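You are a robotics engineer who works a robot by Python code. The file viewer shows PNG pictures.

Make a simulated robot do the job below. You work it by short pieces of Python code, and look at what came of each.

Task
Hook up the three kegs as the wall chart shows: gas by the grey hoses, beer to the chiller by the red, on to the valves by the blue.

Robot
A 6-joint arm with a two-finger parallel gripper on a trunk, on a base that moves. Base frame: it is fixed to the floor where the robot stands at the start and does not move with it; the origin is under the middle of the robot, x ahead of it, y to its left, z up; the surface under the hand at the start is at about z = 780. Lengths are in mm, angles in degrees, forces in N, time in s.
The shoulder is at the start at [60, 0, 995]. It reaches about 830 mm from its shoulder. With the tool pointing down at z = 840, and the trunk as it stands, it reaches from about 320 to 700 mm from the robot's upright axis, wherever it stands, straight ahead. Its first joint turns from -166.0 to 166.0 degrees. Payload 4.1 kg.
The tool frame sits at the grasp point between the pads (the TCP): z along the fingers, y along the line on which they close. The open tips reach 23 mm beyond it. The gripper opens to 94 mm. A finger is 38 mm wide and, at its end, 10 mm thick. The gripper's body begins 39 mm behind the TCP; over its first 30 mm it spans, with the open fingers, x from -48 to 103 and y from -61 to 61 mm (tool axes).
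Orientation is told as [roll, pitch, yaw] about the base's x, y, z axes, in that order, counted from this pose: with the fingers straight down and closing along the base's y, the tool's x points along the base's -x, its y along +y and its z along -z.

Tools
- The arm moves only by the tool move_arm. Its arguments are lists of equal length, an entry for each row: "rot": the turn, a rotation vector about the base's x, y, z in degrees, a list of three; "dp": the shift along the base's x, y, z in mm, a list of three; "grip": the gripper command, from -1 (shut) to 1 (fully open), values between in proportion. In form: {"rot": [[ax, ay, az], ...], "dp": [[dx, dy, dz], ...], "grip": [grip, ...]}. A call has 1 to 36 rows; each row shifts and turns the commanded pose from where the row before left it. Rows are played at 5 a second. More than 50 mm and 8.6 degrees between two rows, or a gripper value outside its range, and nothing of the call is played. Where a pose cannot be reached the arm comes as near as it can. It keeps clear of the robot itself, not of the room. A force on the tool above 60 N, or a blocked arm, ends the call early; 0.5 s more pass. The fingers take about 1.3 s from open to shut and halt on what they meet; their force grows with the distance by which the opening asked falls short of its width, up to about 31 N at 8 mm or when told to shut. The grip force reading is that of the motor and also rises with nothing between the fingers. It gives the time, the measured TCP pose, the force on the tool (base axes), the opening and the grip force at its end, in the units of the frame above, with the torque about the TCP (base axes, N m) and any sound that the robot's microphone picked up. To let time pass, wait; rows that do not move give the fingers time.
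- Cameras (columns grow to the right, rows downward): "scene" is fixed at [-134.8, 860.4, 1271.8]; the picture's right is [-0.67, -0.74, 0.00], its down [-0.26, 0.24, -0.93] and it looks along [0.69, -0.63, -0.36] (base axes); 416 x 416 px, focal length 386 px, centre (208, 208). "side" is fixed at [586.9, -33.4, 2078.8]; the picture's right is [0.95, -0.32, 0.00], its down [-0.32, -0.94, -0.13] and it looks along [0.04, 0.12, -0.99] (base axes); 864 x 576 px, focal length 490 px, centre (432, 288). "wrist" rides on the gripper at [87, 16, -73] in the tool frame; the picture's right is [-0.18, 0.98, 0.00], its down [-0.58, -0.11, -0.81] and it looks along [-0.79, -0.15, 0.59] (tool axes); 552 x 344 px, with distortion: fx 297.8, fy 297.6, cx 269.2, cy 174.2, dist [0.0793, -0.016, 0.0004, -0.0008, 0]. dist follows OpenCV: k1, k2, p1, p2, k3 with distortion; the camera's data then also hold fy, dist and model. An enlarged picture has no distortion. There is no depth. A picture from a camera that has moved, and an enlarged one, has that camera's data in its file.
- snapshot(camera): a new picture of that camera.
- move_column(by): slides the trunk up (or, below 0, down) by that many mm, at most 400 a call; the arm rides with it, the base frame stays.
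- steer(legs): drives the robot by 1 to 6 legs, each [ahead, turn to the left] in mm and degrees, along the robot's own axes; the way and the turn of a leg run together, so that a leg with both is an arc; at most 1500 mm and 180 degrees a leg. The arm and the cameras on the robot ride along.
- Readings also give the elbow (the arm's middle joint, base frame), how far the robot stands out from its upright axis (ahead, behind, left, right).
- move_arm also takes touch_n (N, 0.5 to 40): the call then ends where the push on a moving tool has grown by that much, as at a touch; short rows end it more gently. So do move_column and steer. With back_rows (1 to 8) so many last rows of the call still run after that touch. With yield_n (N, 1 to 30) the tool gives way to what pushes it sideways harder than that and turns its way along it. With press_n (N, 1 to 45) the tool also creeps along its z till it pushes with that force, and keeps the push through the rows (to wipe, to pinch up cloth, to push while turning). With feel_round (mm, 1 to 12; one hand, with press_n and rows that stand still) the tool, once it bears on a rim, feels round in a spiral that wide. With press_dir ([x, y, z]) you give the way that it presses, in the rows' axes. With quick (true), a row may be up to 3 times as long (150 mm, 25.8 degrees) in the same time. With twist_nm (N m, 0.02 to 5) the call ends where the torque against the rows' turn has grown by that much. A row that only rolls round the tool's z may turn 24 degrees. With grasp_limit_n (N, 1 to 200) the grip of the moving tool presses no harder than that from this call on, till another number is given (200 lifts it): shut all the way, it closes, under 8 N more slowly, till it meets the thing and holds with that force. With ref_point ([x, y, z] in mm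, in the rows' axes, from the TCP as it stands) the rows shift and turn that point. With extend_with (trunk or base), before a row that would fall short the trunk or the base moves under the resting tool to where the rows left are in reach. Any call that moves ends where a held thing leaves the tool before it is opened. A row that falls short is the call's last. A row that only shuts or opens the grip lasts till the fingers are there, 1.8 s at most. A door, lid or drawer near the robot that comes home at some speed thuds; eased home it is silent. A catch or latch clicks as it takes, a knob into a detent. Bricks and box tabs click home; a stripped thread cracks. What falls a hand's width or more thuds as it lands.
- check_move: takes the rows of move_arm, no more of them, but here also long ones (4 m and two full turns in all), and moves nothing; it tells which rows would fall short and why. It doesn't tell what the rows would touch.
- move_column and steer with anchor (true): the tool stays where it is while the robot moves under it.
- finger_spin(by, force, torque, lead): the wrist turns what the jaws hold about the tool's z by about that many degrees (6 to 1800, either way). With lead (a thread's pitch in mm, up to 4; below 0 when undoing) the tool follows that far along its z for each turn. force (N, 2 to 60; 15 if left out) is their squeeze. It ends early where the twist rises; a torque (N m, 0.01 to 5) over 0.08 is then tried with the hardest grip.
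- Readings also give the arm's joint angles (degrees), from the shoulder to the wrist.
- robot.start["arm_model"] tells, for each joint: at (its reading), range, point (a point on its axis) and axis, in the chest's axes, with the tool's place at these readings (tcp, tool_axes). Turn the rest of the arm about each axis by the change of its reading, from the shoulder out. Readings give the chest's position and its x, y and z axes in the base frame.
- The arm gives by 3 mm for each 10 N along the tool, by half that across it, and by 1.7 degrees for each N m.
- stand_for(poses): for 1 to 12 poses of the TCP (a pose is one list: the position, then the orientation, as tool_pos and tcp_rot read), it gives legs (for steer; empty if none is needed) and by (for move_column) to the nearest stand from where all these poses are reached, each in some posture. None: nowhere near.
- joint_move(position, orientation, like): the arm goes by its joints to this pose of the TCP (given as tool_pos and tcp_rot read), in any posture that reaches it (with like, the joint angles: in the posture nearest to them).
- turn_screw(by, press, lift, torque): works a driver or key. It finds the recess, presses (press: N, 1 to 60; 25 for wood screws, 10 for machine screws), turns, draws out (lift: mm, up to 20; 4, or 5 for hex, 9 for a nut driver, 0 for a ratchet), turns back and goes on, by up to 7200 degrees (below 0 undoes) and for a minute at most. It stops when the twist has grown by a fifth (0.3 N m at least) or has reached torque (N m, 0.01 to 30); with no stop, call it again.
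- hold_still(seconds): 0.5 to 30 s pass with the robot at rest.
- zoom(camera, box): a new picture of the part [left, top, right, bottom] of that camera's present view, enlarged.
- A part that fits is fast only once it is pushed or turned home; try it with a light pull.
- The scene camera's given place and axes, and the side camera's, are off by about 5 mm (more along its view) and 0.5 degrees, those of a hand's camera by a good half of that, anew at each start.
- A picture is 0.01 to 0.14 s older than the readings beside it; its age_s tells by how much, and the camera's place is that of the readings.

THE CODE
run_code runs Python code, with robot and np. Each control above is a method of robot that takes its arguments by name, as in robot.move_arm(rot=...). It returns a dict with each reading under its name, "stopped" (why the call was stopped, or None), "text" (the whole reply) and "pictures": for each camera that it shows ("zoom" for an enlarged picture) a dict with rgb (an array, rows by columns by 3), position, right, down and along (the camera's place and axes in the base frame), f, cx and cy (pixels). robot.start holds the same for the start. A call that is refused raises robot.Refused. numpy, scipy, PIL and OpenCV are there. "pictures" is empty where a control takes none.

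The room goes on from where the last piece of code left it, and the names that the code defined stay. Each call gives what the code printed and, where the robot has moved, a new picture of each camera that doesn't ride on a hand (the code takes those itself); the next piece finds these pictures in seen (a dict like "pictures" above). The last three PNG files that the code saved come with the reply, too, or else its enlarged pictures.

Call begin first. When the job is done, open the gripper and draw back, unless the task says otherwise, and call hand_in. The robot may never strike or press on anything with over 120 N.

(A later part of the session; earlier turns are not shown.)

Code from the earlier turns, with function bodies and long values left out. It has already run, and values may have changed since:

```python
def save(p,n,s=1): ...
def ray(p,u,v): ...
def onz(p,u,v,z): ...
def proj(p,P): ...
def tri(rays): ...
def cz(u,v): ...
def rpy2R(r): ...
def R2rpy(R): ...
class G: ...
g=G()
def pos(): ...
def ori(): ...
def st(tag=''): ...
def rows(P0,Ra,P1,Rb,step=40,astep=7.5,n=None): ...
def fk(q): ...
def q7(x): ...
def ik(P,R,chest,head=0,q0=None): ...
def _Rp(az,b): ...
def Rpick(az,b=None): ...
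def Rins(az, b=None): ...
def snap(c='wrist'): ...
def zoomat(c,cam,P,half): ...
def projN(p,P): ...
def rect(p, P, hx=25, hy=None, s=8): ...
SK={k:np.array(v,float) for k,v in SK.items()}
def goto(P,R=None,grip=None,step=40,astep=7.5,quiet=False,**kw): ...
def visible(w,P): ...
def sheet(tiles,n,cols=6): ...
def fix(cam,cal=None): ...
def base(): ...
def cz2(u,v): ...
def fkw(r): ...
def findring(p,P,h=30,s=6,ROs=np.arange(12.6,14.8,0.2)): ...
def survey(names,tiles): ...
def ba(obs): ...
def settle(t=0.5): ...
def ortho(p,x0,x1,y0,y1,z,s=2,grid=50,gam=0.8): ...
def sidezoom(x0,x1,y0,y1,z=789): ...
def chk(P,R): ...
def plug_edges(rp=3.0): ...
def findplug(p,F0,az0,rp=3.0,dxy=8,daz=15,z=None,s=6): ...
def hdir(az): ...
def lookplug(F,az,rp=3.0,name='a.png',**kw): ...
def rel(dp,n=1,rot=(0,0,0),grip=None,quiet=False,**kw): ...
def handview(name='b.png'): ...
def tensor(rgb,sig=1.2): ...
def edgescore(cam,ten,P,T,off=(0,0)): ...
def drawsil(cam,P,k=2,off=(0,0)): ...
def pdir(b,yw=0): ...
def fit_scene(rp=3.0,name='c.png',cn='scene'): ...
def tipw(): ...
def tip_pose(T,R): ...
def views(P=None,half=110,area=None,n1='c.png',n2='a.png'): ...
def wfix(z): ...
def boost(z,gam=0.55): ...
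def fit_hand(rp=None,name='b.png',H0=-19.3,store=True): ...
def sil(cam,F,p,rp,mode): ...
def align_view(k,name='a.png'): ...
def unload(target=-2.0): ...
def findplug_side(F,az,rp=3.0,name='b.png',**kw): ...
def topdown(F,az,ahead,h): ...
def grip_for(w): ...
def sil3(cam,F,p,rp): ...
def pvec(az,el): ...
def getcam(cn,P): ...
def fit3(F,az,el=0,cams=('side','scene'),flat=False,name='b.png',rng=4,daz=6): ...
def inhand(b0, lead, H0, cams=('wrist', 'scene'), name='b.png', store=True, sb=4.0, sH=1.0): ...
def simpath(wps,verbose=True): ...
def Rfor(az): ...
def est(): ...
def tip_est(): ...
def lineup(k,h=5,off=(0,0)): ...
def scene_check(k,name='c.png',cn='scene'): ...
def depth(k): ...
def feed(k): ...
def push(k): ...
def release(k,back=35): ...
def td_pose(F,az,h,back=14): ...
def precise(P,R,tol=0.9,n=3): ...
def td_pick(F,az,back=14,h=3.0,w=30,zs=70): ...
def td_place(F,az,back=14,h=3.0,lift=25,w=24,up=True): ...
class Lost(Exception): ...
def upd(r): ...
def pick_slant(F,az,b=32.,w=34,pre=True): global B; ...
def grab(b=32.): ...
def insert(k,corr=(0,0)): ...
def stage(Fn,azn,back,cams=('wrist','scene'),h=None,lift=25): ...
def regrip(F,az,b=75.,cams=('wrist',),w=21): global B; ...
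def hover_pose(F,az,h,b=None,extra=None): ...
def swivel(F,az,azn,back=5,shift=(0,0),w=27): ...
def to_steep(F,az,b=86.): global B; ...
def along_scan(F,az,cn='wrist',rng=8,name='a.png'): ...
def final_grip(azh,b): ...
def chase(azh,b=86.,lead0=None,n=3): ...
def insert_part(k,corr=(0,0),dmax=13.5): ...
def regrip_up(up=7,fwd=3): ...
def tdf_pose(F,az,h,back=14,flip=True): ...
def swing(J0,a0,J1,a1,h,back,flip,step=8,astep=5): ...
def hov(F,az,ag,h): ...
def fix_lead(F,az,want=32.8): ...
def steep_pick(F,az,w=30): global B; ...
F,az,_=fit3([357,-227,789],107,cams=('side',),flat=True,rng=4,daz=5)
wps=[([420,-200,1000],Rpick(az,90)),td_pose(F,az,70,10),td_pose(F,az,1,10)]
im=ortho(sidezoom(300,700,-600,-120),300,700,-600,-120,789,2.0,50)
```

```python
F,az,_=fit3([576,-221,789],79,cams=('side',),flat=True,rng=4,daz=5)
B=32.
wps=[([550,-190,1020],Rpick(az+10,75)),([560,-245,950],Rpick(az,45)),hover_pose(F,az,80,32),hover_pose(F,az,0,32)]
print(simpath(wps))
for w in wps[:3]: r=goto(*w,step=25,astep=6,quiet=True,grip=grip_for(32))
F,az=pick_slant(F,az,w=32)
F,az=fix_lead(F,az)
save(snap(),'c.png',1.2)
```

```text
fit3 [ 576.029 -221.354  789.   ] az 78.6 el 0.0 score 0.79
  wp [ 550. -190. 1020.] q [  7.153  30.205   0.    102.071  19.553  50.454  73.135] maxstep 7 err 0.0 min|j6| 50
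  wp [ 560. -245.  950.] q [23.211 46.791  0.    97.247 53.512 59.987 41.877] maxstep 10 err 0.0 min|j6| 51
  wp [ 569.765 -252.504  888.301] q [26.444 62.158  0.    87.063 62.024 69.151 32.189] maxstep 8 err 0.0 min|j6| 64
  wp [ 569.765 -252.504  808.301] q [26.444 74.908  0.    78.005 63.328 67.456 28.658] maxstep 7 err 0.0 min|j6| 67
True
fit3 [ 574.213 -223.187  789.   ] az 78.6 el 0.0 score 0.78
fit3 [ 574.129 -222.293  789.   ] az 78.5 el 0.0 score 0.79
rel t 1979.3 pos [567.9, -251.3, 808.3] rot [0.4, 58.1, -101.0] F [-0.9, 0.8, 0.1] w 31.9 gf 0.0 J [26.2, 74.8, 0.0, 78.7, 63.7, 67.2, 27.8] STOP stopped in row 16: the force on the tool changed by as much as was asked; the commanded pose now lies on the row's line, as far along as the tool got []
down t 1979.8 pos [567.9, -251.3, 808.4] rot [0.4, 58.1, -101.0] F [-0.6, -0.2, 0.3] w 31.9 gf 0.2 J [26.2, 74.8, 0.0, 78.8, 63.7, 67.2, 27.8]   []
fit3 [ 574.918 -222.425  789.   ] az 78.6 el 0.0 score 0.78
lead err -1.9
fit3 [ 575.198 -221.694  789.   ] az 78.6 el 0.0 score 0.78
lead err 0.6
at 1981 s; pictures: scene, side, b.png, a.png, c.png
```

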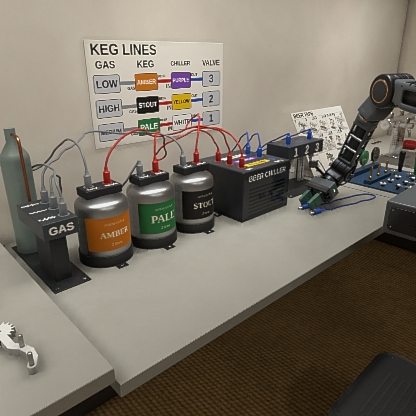

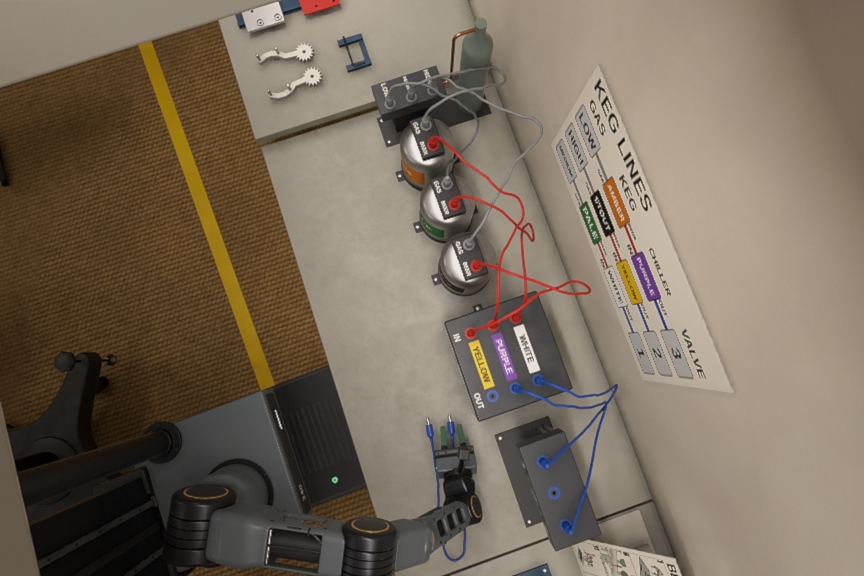

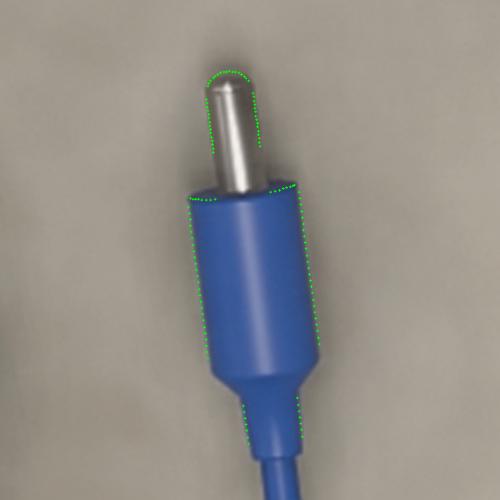

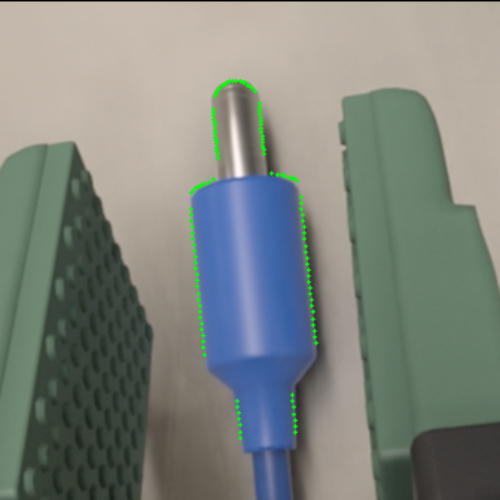

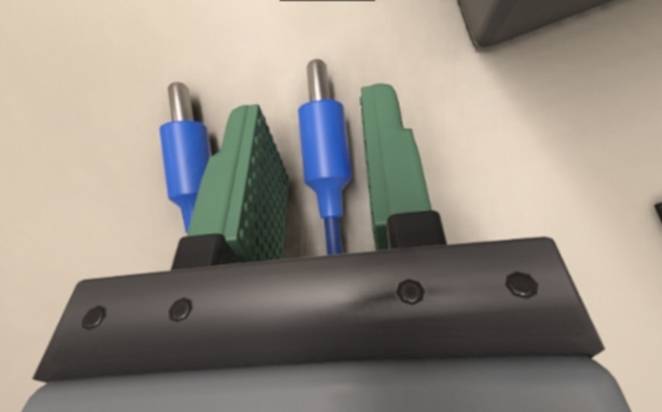

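```python
grab(); st()
x=inhand(32,32.5,-19.3,name=None)
wps=[([575,-225,950],Rpick(88,32)),([580,-170,1060],Rpick(100,45)),([580,-140,1120],Rpick(115,85)),([620,-150,1120],Rins(-40,25)),tip_pose(SK['Yo']+[-10,0,80],Rfor(-3)),tip_pose(SK['Yo']+[0,0,-19],Rfor(-3))]
print(simpath(wps))
for w in wps[:3]: goto(*w,step=12,astep=4,quiet=True)
settle(); z=robot.zoom(camera='scene',box=[235,90,395,250])['pictures']['zoom']; save(z['rgb'],'a.png',1.5)
for w in wps[3:5]: goto(*w,step=10,astep=3,quiet=True)
settle(); st()
x=inhand(34,32.2,-19.5,sH=1.5)
p=g.pt; print('margin',g.Ft@p-(19*p[0]+23*p[2]))
z=robot.zoom(camera='scene',box=[215,80,375,240])['pictures']['zoom']; save(z['rgb'],'c.png',2)
```

```text
closed t 1982.8 pos [568.2, -253.3, 807.9] rot [0.4, 58.1, -101.0] F [-0.2, -0.6, 0.7] w 16.4 gf 30.5 J [26.5, 74.9, 0.0, 78.4, 63.4, 67.4, 27.9]   []
 t 1985.4 pos [567.9, -254.1, 839.1] rot [0.4, 58.1, -101.0] F [-0.3, -0.5, 0.6] w 16.4 gf 31.1 J [26.5, 69.9, 0.0, 82.4, 63.1, 67.9, 28.9]   []
inhand [33.74, -0.06, -20.02, 32.86, -0.14, -1.04, 0.89] 0.76 tip_t [11.074 -0.151 54.436]
  wp [ 575. -225.  950.] q [22.562 55.445  0.    86.431 55.994 75.596 37.109] maxstep 8 err 0.0 min|j6| 71
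  wp [ 580. -170. 1060.] q [12.887 40.147  0.    85.971 42.451 77.785 50.447] maxstep 6 err 0.0 min|j6| 75
  wp [ 580. -140. 1120.] q [-2.664 27.489  0.    86.359  5.045 67.973 67.495] maxstep 8 err 0.0 min|j6| 68
  wp [ 620. -150. 1120.] q [ -9.065  25.549   0.     92.204 -25.82   48.837  65.744] maxstep 7 err 0.0 min|j6| 49
  wp [ 655.899 -174.914 1081.736] q [-0.944 27.745  0.    98.156 -8.202 21.552 12.535] maxstep 16 err 0.0 min|j6| 22
  wp [ 665.899 -174.914  982.736] q [ -0.886  39.805   0.     97.812 -17.24   10.077  21.84 ] maxstep 6 err 0.0 min|j6| 10
True
 t 2000.9 pos [655.0, -175.4, 1081.7] rot [-0.1, -33.1, -3.5] F [-0.3, 0.2, -0.3] w 16.4 gf 30.8 J [-1.2, 27.5, 0.0, 98.8, -10.0, 21.1, 14.7]   []
inhand [32.54, -0.08, -19.73, 34.38, 0.22, -0.52, -0.49] 0.71 tip_t [12.27   0.064 53.047]
margin 2.6986166813246513
at 2001 s; pictures: scene, side, a.png, b.png, c.png
```

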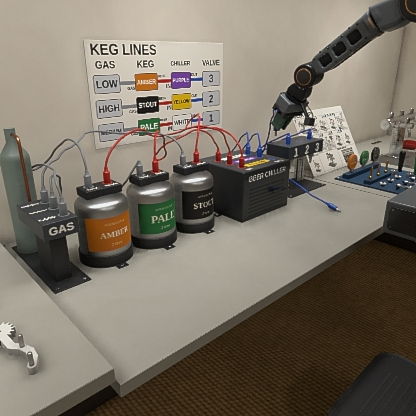

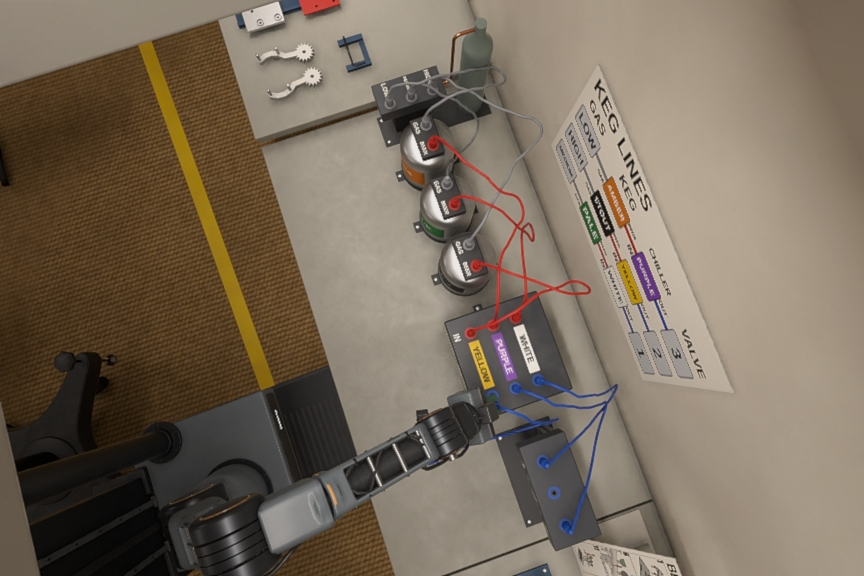

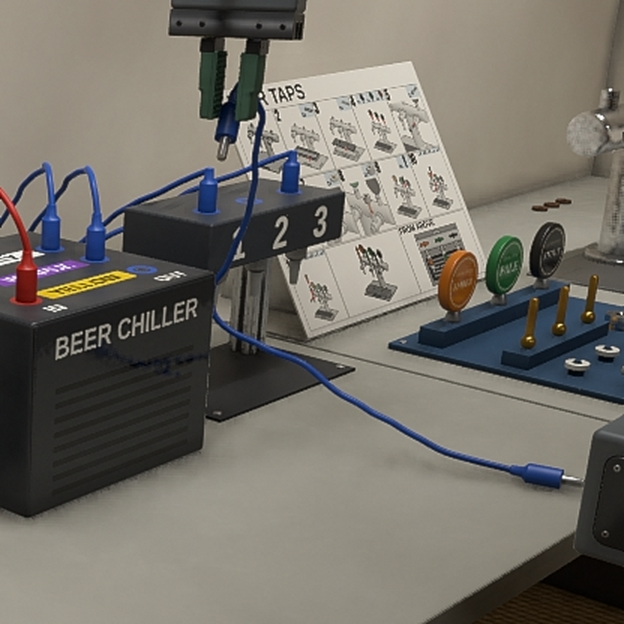

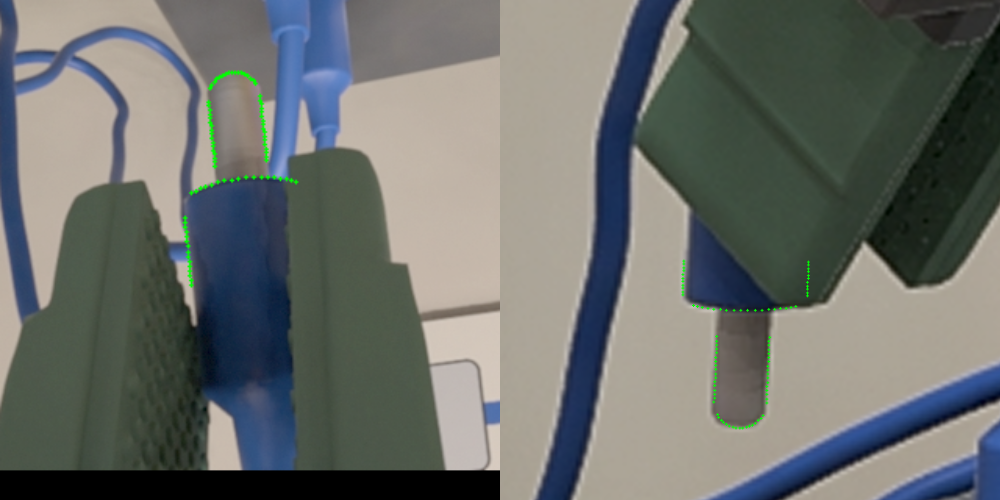

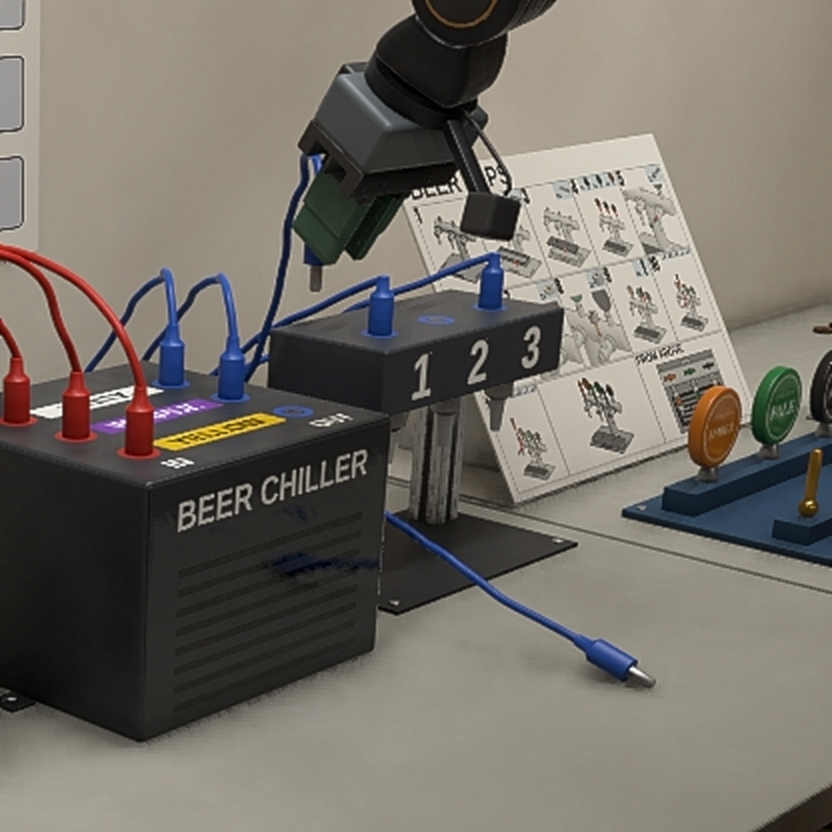

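```python
R=Rfor(-6)
r=goto(*tip_pose(SK['Yo']+[0,0,12],R),step=8,astep=2,touch_n=3,quiet=True); settle()
x=inhand(34.4,32.5,-19.7,sH=1.0,name=None)
lineup('Yo',h=3); align_view('Yo'); e=scene_check('Yo'); st()
z=robot.zoom(camera='scene',box=[215,80,375,240])['pictures']['zoom']; save(z['rgb'],'b.png',2)
```

```text
inhand [32.47, 0.07, -19.82, 34.35, -0.33, -0.19, 0.11] 0.69 tip_t [12.299 -0.135 53.106]
  lineup err [ 0.334 -1.873 -8.573]
  lineup err [ 0.949  0.598 -0.345]
  lineup err [-1.261  0.329 -0.753]
  lineup err [-0.812  0.279 -0.005]
ring [ 687.656 -176.544  950.   ] 0.66 13.6 by size [ 683.285 -175.525  952.147] known [ 686.1 -176.   950. ] tip [ 686.672 -175.751  952.702]
scene: socket minus tip (right,down) mm [ 1.036 -0.806] ring 0.4 pin 0.75
 t 2009.3 pos [667.3, -173.9, 1003.0] rot [0.0, -34.4, -5.5] F [0.8, -0.3, -0.9] w 16.1 gf 31.2 J [-2.0, 37.4, 0.0, 98.7, -27.7, 11.2, 34.9]   []
at 2010 s; pictures: scene, side, a.png, c.png, b.png
```

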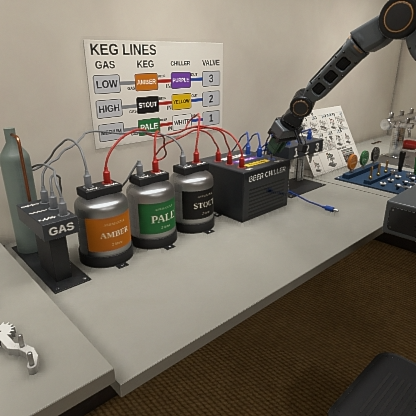

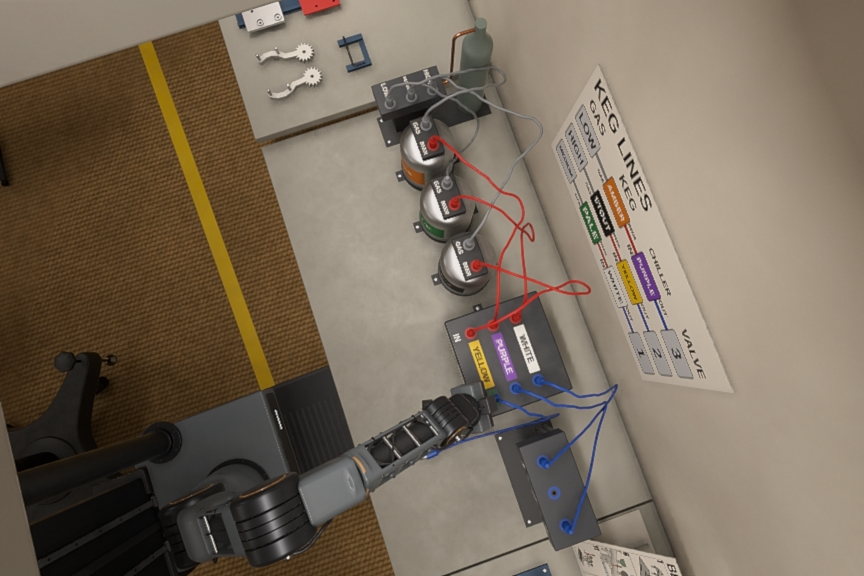

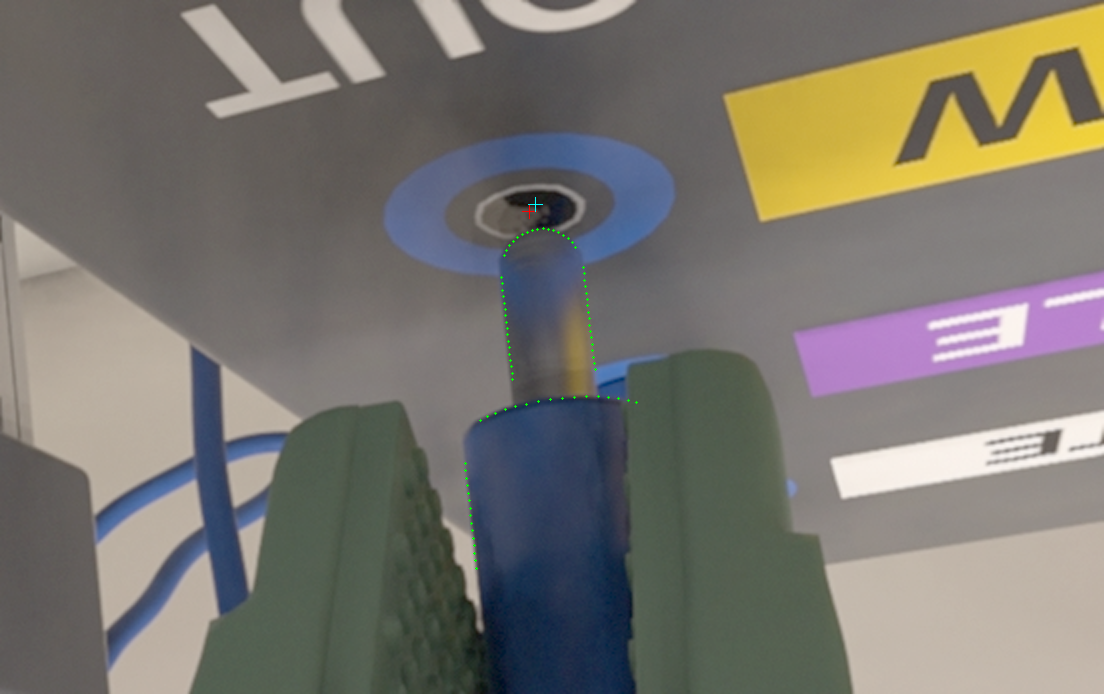

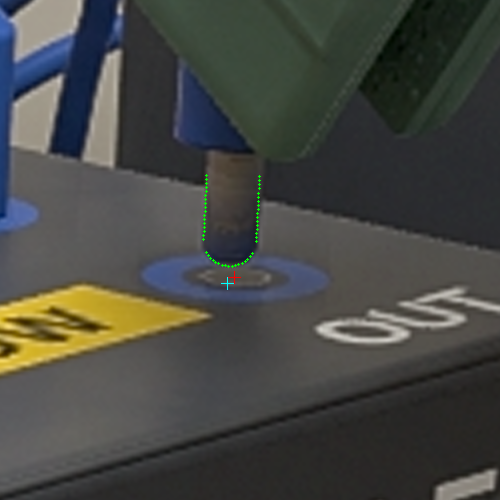

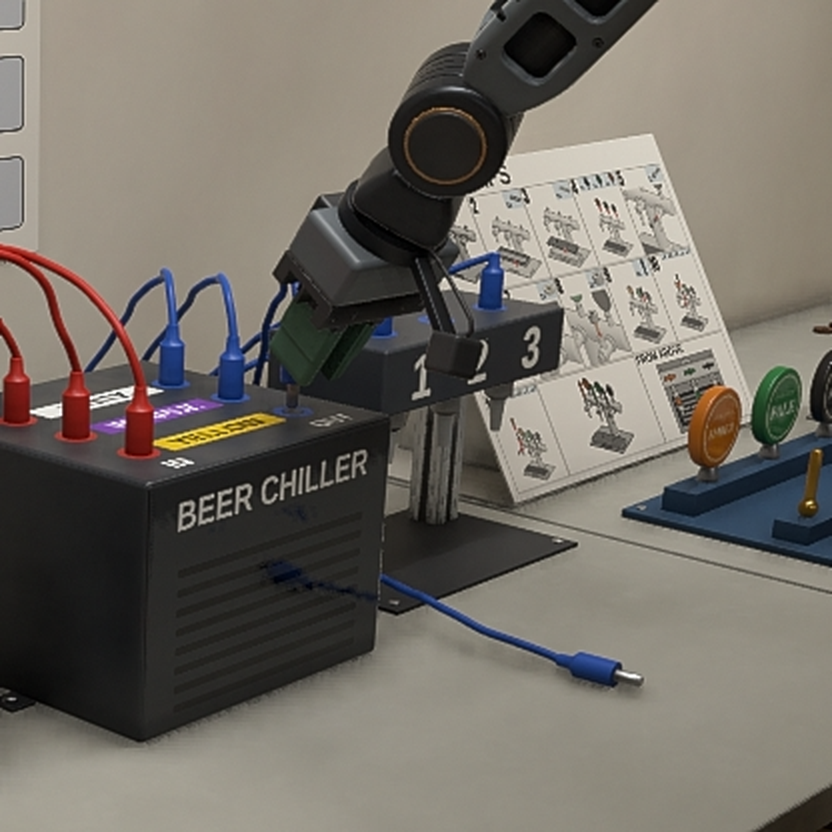

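```python
ok=insert('Yo',(-0.7,-0.7))
save(boost(zoomat('wrist',snap(),SK['Yo']+[0,0,8],70))['rgb'],'c.png',1.2)
if ok:
    release('Yo')
    wps=[([570,-150,1080],Rins(-15,25)),([500,60,1120],Rins(0,3))]
    for w in wps: goto(*w,step=20,astep=5,quiet=True)
    settle(); st()
    im=ortho(sidezoom(380,960,-560,-100),380,960,-560,-100,789,1.8,50); save(im,'a.png')
    z=robot.zoom(camera='scene',box=[225,100,375,250])['pictures']['zoom']; save(z['rgb'],'b.png',2)
```

```text
entry 2.2 [0.2, 0.9, 0.8]
   d 4.5 [1.1, 3.1, 0.7];   d 6.0 [0.3, 2.1, 1.4];   d 5.6 [0.5, 0.1, 2.5];   d 8.6 [-1.2, 1.1, 2.9];   d 10.3 [-0.9, 1.1, 3.0];   d 11.5 [0.3, 3.2, 5.1];   d 11.8 [-0.5, 1.2, 6.0];   d 13.0 [-1.0, -0.4, 8.8];   d 14.1 [-0.5, -0.9, 10.9];   d 14.6 [-1.4, 1.1, 12.7];   d 17.1 [-0.2, 0.5, 8.9];  !! heard: snap
   d 18.7 [0.4, 0.3, 9.8];   d 18.8 [1.4, 0.4, 12.7];   d 19.0 [-0.1, 0.4, 13.7];
snap True depth 19.0
pull [0.6, 0.7, -4.3] tip [ 685.866 -174.413  930.364]
depth under pull 19.5
released t 2038.1 pos [617.9, -170.3, 1001.8] rot [0.0, -34.2, -5.5] F [0.7, -0.7, 0.0] w 32.2 gf 0.1 J [-2.8, 31.3, 0.0, 110.2, -49.5, 7.3, 57.6]   []
 t 2042.8 pos [499.2, 59.3, 1116.4] rot [-0.4, -2.9, 0.2] F [0.1, -1.1, 0.1] w 32.2 gf 0.1 J [-30.6, 23.3, 0.0, 93.4, -2.1, 61.0, 33.0]   []
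at 2043 s; pictures: scene, side, c.png, a.png, b.png
```

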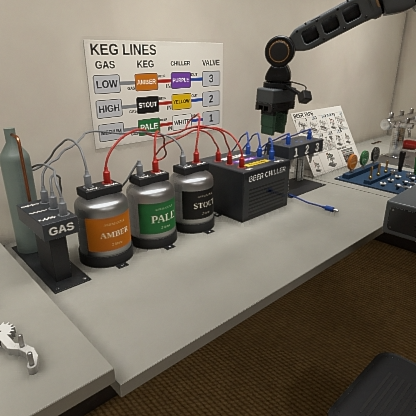

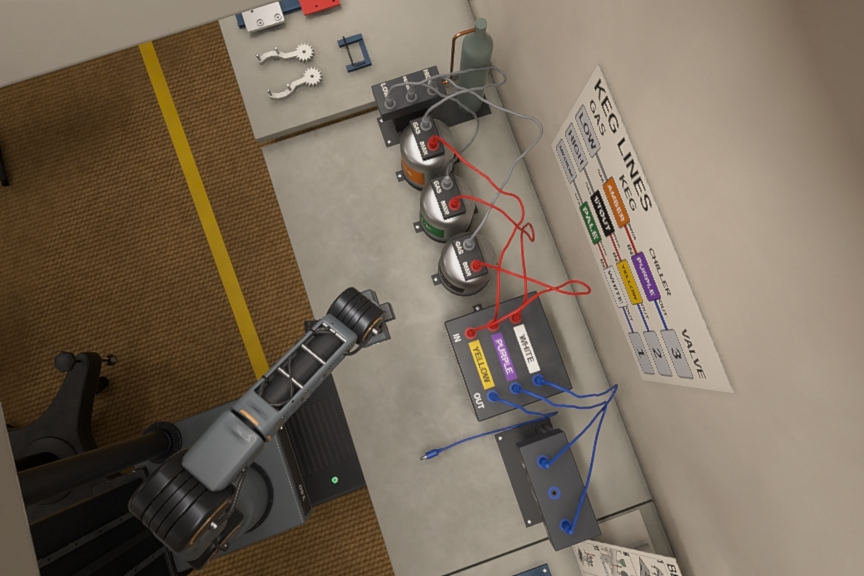

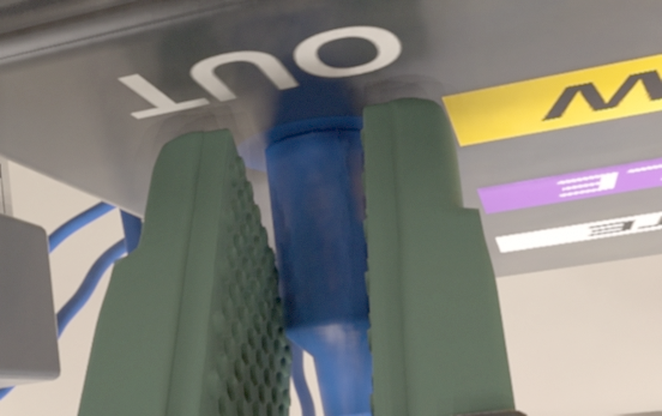

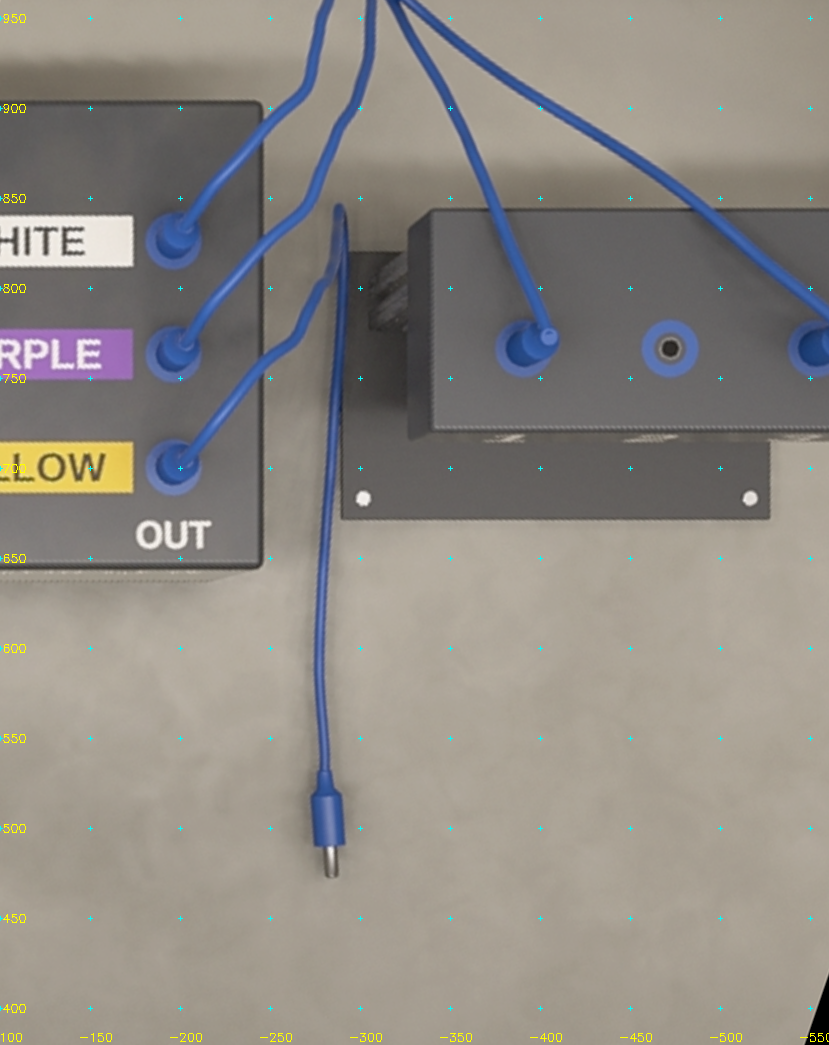

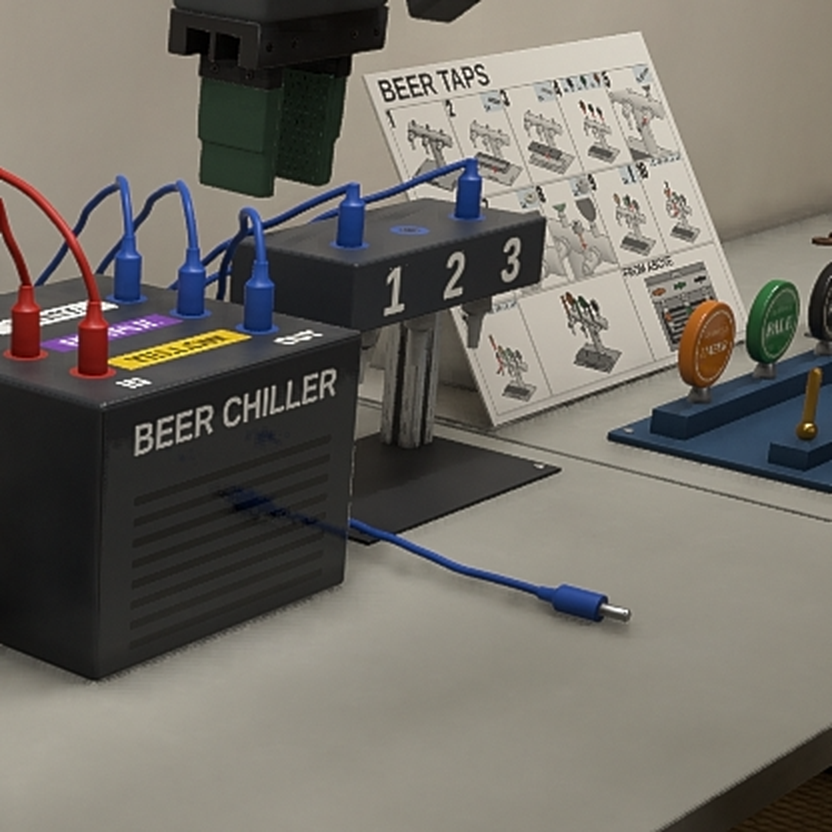

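```python
F,az,_=fit3([490,-283,789],184,cams=('side',),flat=True,rng=4,daz=5)
print(simpath([([480,-200,1080],Rpick(az,86)),hover_pose(F,az,150,86),hover_pose(F,az,0,86)]))
goto([480,-200,1080],Rpick(az,86),step=25,quiet=True)
ok,az=steep_pick(F,az)
```

```text
fit3 [ 490.198 -282.888  789.   ] az 183.9 el 0.0 score 0.78
  wp [ 480. -200. 1080.] q [  2.686  14.619   0.    112.85   -0.411  56.503  -4.593] maxstep 7 err 0.0 min|j6| 56
  wp [ 513.7   -281.268  954.269] q [ 13.128  35.218   0.    106.775  -1.587  41.862 -14.055] maxstep 7 err 0.0 min|j6| 42
  wp [ 513.7   -281.268  804.269] q [ 13.13   57.352   0.     99.984  -2.374  26.527 -13.116] maxstep 8 err 0.0 min|j6| 27
True
fit3 [ 493.482 -282.991  789.   ] az 184.1 el 0.0 score 0.63
fit3 [ 494.127 -283.113  789.   ] az 184.2 el 0.0 score 0.66
along scan 4.8 0.64
chase 4.6
fit3 [ 492.524 -283.034  789.   ] az 184.2 el 0.0 score 0.68
along scan 3.6 0.6
chase 0.8
 t 2061.0 pos [513.5, -281.7, 807.5] rot [0.0, 4.4, 3.9] F [0.5, 0.0, 0.5] w 22.2 gf 0.1 J [12.9, 57.0, 0.0, 100.2, -2.6, 27.0, -12.9]   []
rel t 2062.8 pos [512.2, -281.5, 804.1] rot [0.0, 4.3, 3.9] F [0.3, -0.1, 0.9] w 22.2 gf 0.0 J [12.9, 57.4, 0.0, 100.1, -2.6, 26.8, -12.8] STOP stopped in row 6: the force on the tool changed by as much as was asked; the commanded pose now lies on the row's line, as far along as the tool got []
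fit3 [ 491.774 -282.816  789.   ] az 184.3 el 0.0 score 0.66
along scan 3.6 0.58
along 0.6 z 804.3
closed t 2064.8 pos [512.2, -281.5, 804.1] rot [0.0, 4.3, 3.8] F [-0.3, -0.3, -0.6] w 16.5 gf 31.1 J [12.9, 57.4, 0.0, 100.1, -2.5, 26.7, -12.9]   []
w 16.5
 t 2070.4 pos [512.2, -281.5, 840.2] rot [0.1, 4.5, 3.9] F [-0.3, 0.1, -1.6] w 16.5 gf 31.0 J [12.8, 51.7, 0.0, 102.9, -2.3, 29.6, -13.0]   []
at 2070 s; pictures: scene, side, b.png, a.png, c.png
```

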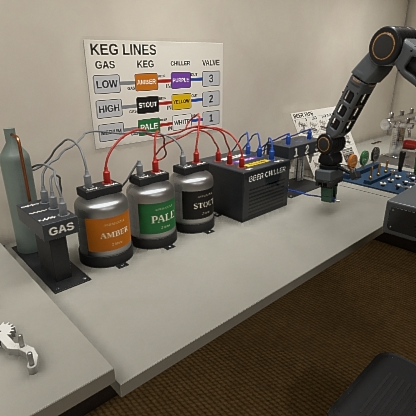

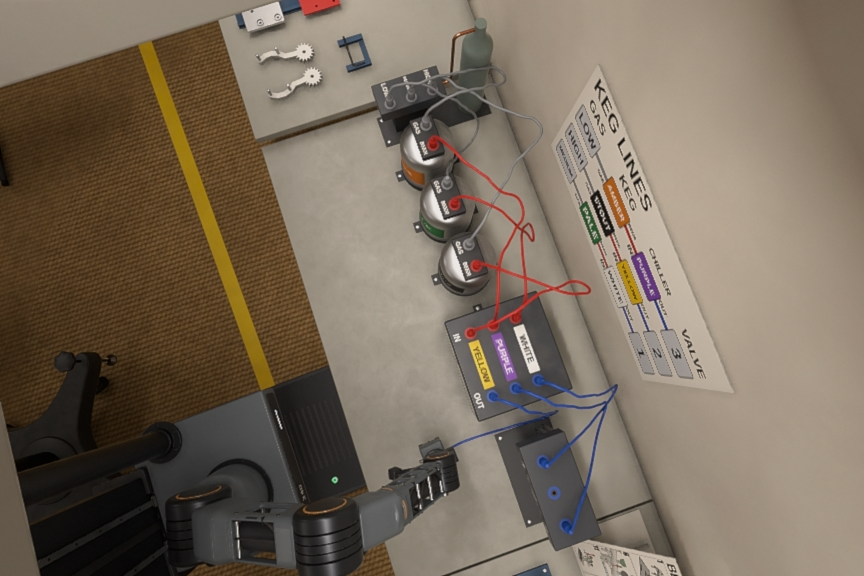

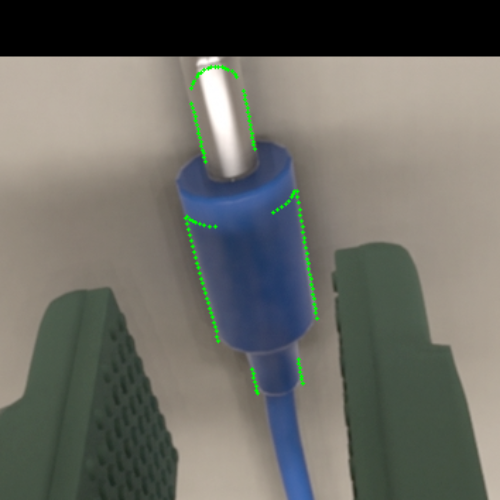

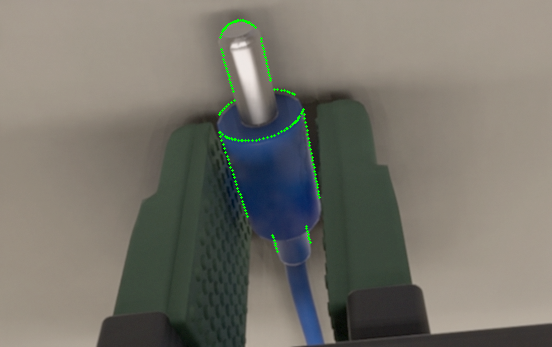

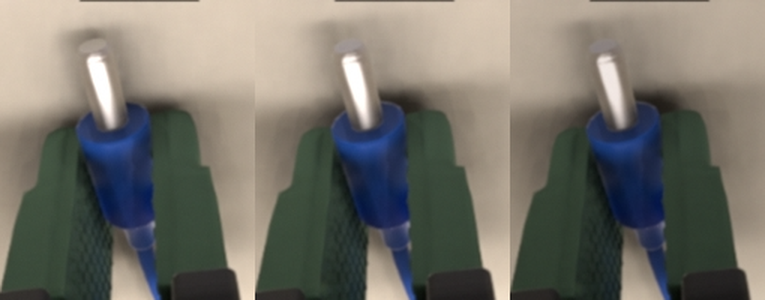

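```python
R=Rfor(5)
wps=[([520,-275,1060],Rpick(184,86)),([550,-280,1220],Rins(5,15)),([620,-290,1320],Rins(12,35)),([680,-360,1320],Rins(10,50)),([735,-450,1260],Rins(15,65)),([790,-420,1190],Rins(15,78)),([770,-410,1110],Rins(8,86)),tip_pose(SK['V2']+[0,0,55],R),tip_pose(SK['V2']+[0,0,-19],R)]
print(simpath(wps))
r=goto(*wps[0],step=10,touch_n=2.5,quiet=True); assert not r['stopped']
r=goto(*wps[1],step=10,astep=3,touch_n=2.5,quiet=True); assert not r['stopped']
settle(); z=robot.zoom(camera='scene',box=[205,20,395,210])['pictures']['zoom']; save(z['rgb'],'a.png',1.5)
r=goto(*wps[2],step=10,astep=3,touch_n=2.5,quiet=True); settle(); st()
z=robot.zoom(camera='scene',box=[205,20,395,210])['pictures']['zoom']; save(z['rgb'],'c.png',2)
```

```text
wp [ 520. -275. 1060.] q [ 12.176  23.92    0.    103.101  -1.192  56.845 -13.691] maxstep 7 err 0.0 min|j6| 34
  wp [ 550. -280. 1220.] q [ 14.161   9.993   0.     94.625   5.054  61.116 -19.25 ] maxstep 5 err 0.0 min|j6| 58
  wp [ 620. -290. 1320.] q [ 17.106  13.843   0.     77.08   17.975  58.465 -32.557] maxstep 6 err 0.0 min|j6| 58
  wp [ 680. -360. 1320.] q [ 24.422  23.391   0.     69.04   33.889  47.771 -46.663] maxstep 9 err 0.0 min|j6| 48
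  wp [ 735. -450. 1260.] q [ 33.11   42.011   0.     56.261  63.408  47.117 -77.53 ] maxstep 11 err 0.0 min|j6| 45
  wp [ 790. -420. 1190.] q [  28.799   52.107    0.      57.008   93.649   40.974 -105.439] maxstep 15 err 0.0 min|j6| 41
  wp [ 770. -410. 1110.] q [  27.327   53.041    0.      74.428  129.284   45.375 -142.004] maxstep 20 err 0.0 min|j6| 41
  wp [ 725.758 -412.233 1067.1  ] q [  28.795   51.212    0.      87.144  137.954   52.1   -153.522] maxstep 7 err 0.0 min|j6| 49
  wp [ 725.758 -412.233  993.1  ] q [  28.796   61.276    0.      83.071  140.752   56.649 -158.321] maxstep 5 err 0.0 min|j6| 55
True
 t 2093.1 pos [623.3, -289.1, 1319.2] rot [-0.2, -35.2, 12.0] F [0.5, 1.0, -0.4] w 16.5 gf 31.4 J [16.8, 14.1, 0.0, 77.0, 17.9, 58.1, -32.4]   []
at 2093 s; pictures: scene, side, a.png, c.png
```

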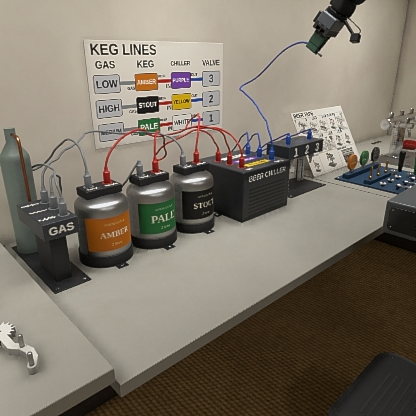

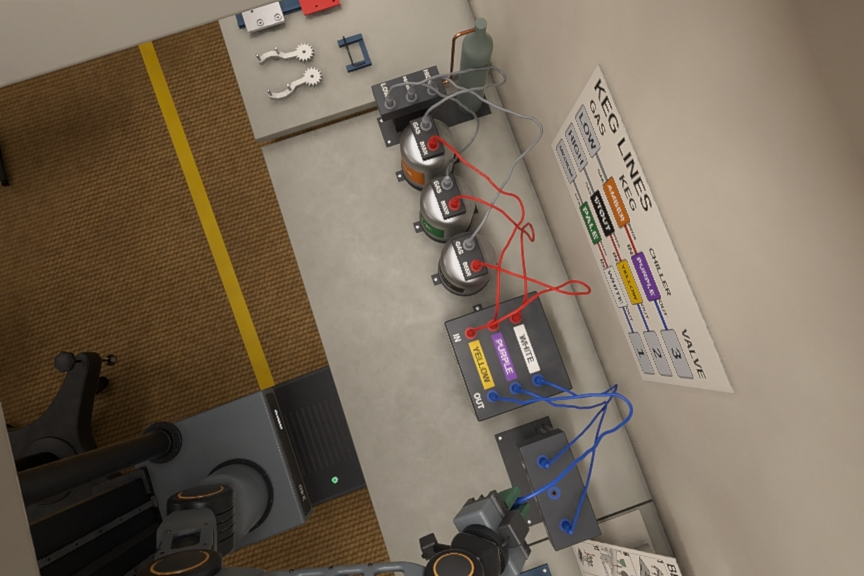

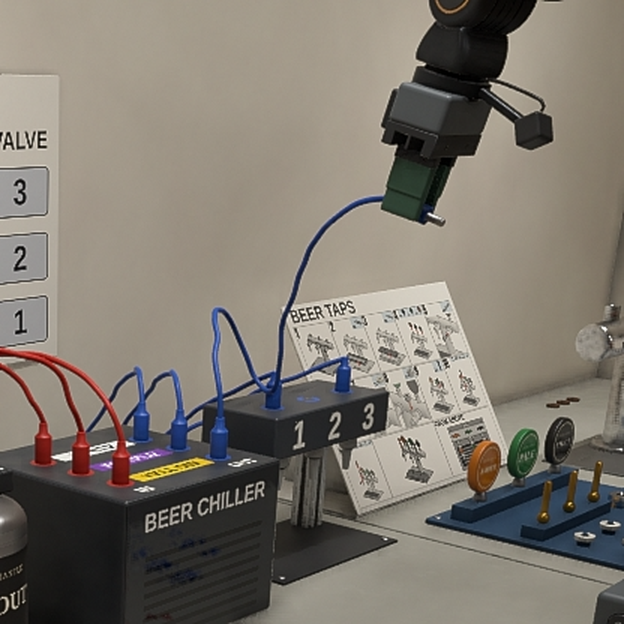

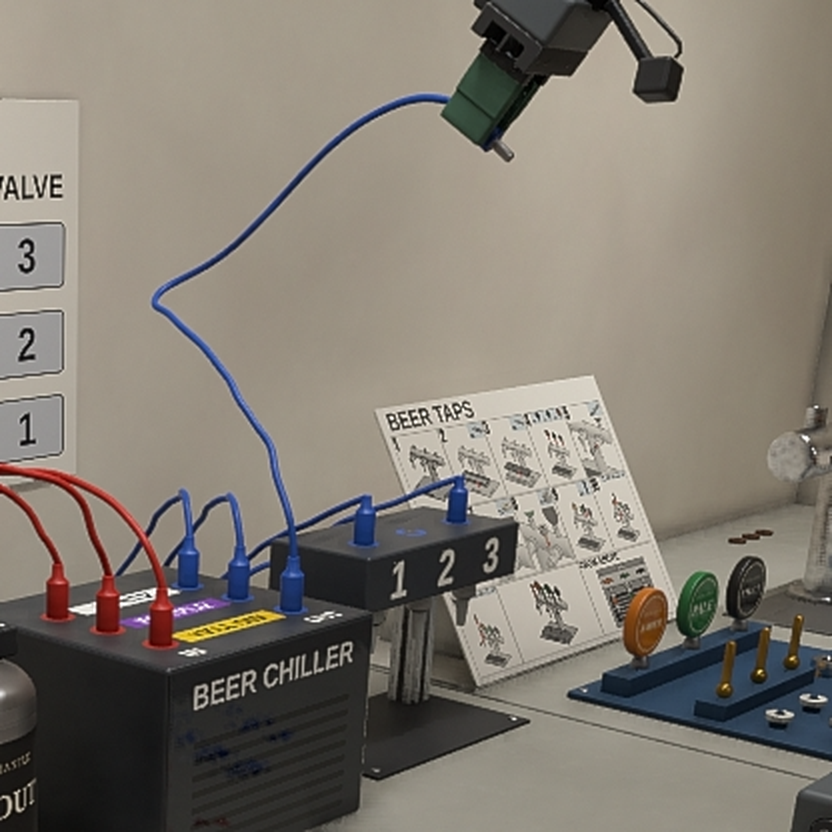

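```python
wps=[([690,-390,1280],Rins(12,55)),([740,-415,1190],Rins(15,78)),([740,-412,1110],Rins(8,86)),tip_pose(SK['V2']+[0,0,55],R)]
print(simpath(wps))
for w in wps:
    r=goto(*w,step=10,astep=3,quiet=True,touch_n=3); assert not r['stopped']
settle(); st()
x=inhand(86,24.0,-15.3)
p=g.pt; print('margin',g.Ft@p-(19*p[0]+23*p[2]))
R=Rfor(5)
r=goto(*tip_pose(SK['V2']+[0,0,12],R),step=6,astep=2,touch_n=3,quiet=True); settle()
lineup('V2',h=3); e=scene_check('V2'); st(); print(SK['V2']-tip_est())
save(getcam('side',SK['V2']+[0,0,10])['rgb'],'a.png',1.2)
```

```text
wp [ 690. -390. 1280.] q [ 28.133  26.959   0.     72.571  47.891  43.211 -63.28 ] maxstep 12 err 0.0 min|j6| 43
  wp [ 740. -415. 1190.] q [  30.692   41.973    0.      75.057  101.283   43.742 -116.758] maxstep 19 err 0.0 min|j6| 39
  wp [ 740. -412. 1110.] q [  28.906   48.701    0.      82.833  130.449   48.918 -145.195] maxstep 16 err 0.0 min|j6| 45
  wp [ 725.758 -412.233 1067.1  ] q [  28.795   51.212    0.      87.144  137.954   52.1   -153.522] maxstep 4 err 0.0 min|j6| 50
True
 t 2110.0 pos [725.6, -410.2, 1068.2] rot [-1.1, -85.8, 6.2] F [0.6, 0.1, 0.3] w 16.4 gf 30.5 J [28.5, 51.1, 0.0, 87.3, 137.8, 52.0, -153.5]   []
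inhand [24.15, -0.43, -15.36, 87.54, 0.19, -0.94, -0.44] 0.7 tip_t [41.332 -0.304 17.31 ]
margin 3.765744405637946
  lineup err [-0.218  3.493 -8.157]
  lineup err [ 0.035 -1.456 -0.182]
  lineup err [0.435 0.63  0.214]
  lineup err [ 0.535 -1.309 -0.8  ]
scene: socket minus tip (right,down) mm [0.592 1.253] ring 0.32 pin 0.85
 t 2117.4 pos [726.0, -412.3, 1015.1] rot [-6.9, -87.7, 12.0] F [0.0, -0.2, -0.2] w 16.4 gf 30.8 J [28.6, 59.0, 0.0, 84.3, 140.9, 57.6, -158.1]   []
[ 0.038  0.589 -2.757]
at 2117 s; pictures: scene, side, b.png, c.png, a.png
```

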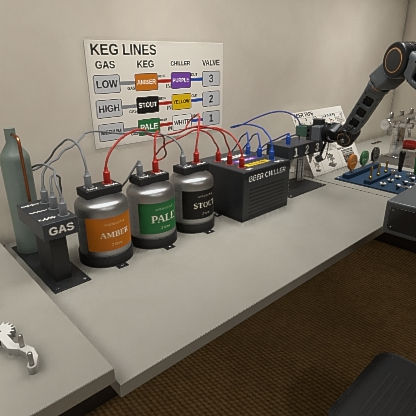

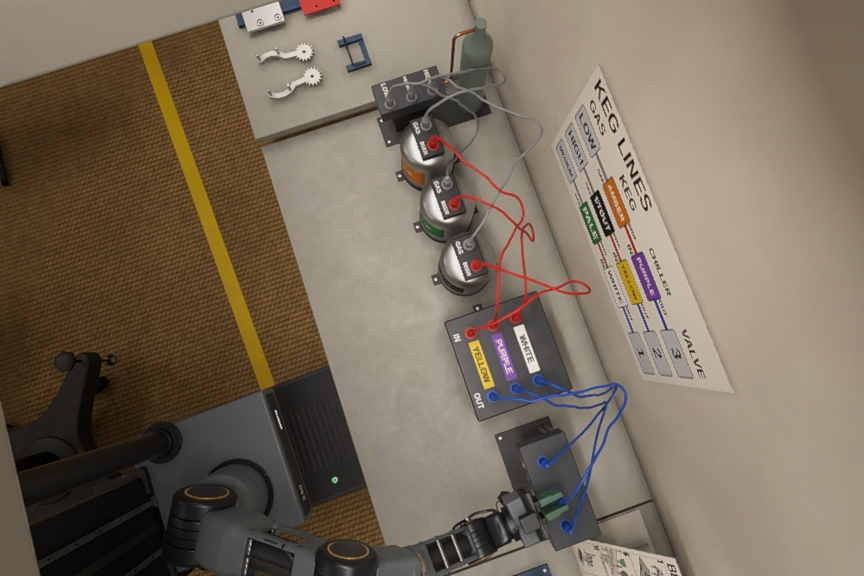

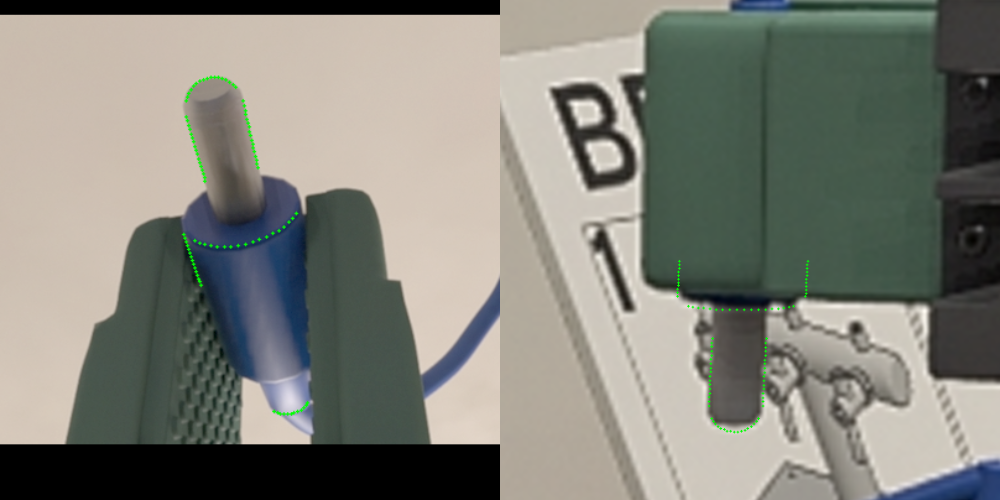

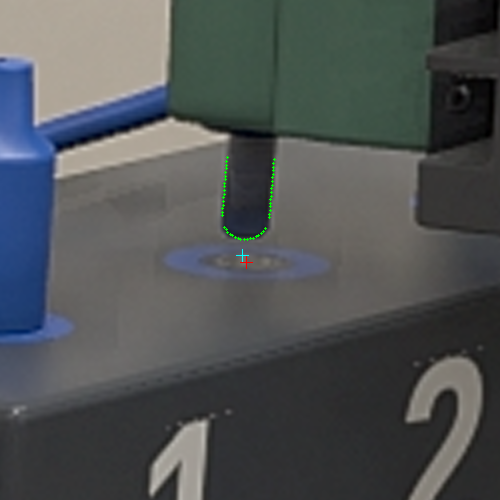

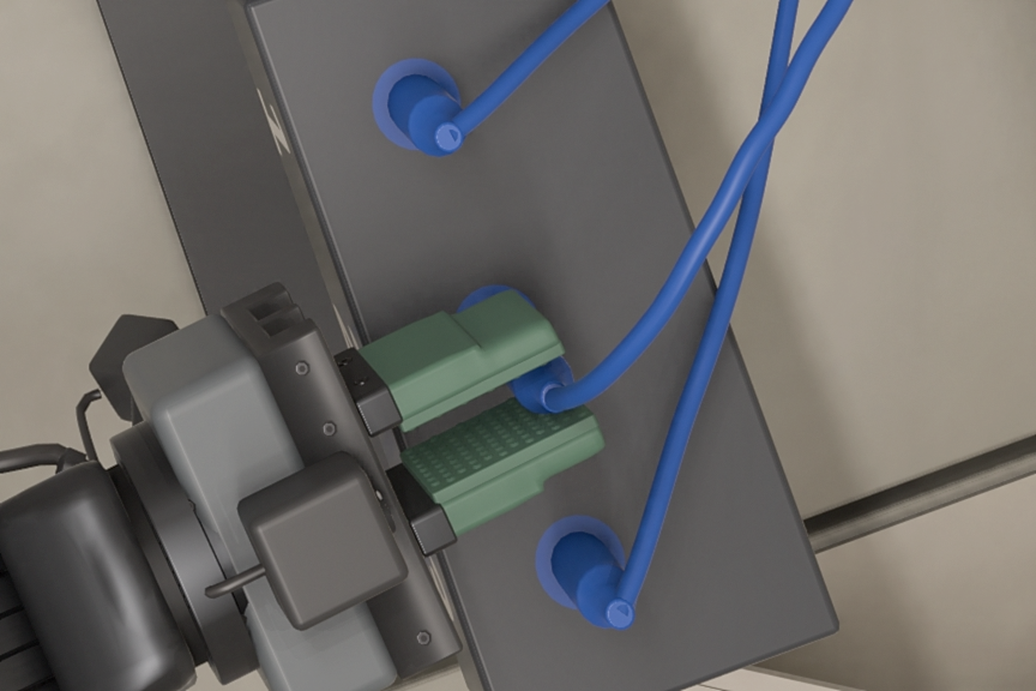

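```python
ok=insert('V2',(-0.9,0.3))
if ok: release('V2')
save(getcam('scene',SK['V2']+[0,0,10])['rgb'],'b.png',1.5)
```

```text
entry 0.6 [0.2, 0.7, -0.3]
   d 4.3 [-0.5, 0.2, 0.9];   d 4.8 [-1.3, -1.6, -0.9];   d 6.7 [-3.1, -0.6, 2.7];   d 8.1 [-2.1, -1.3, 2.4];   d 11.1 [-1.5, -2.0, 2.0];   d 12.9 [-2.3, -2.3, 3.5];   d 13.3 [-1.4, -1.0, 5.7];   d 14.1 [-3.3, 0.6, 7.5];   d 14.2 [-1.2, 0.1, 8.5];   d 15.4 [-2.0, -0.3, 11.9];   d 15.0 [-2.7, -2.0, 13.2];   d 17.6 [-1.7, -1.0, 9.8];  !! heard: snap
   d 20.8 [-0.5, -0.5, 9.0];   d 20.5 [1.1, -1.6, 11.9];   d 20.5 [-0.1, 0.4, 13.7];
snap True depth 20.5
pull [3.3, -1.0, -3.1] tip [ 740.242 -410.407  949.582]
depth under pull 20.2
released t 2146.4 pos [676.3, -416.2, 1011.5] rot [-4.1, -87.7, 9.3] F [-0.9, 0.3, 0.1] w 31.8 gf 0.2 J [31.8, 54.5, 0.0, 95.5, 139.9, 63.8, -161.4]   []
at 2146 s; pictures: scene, side, b.png
```

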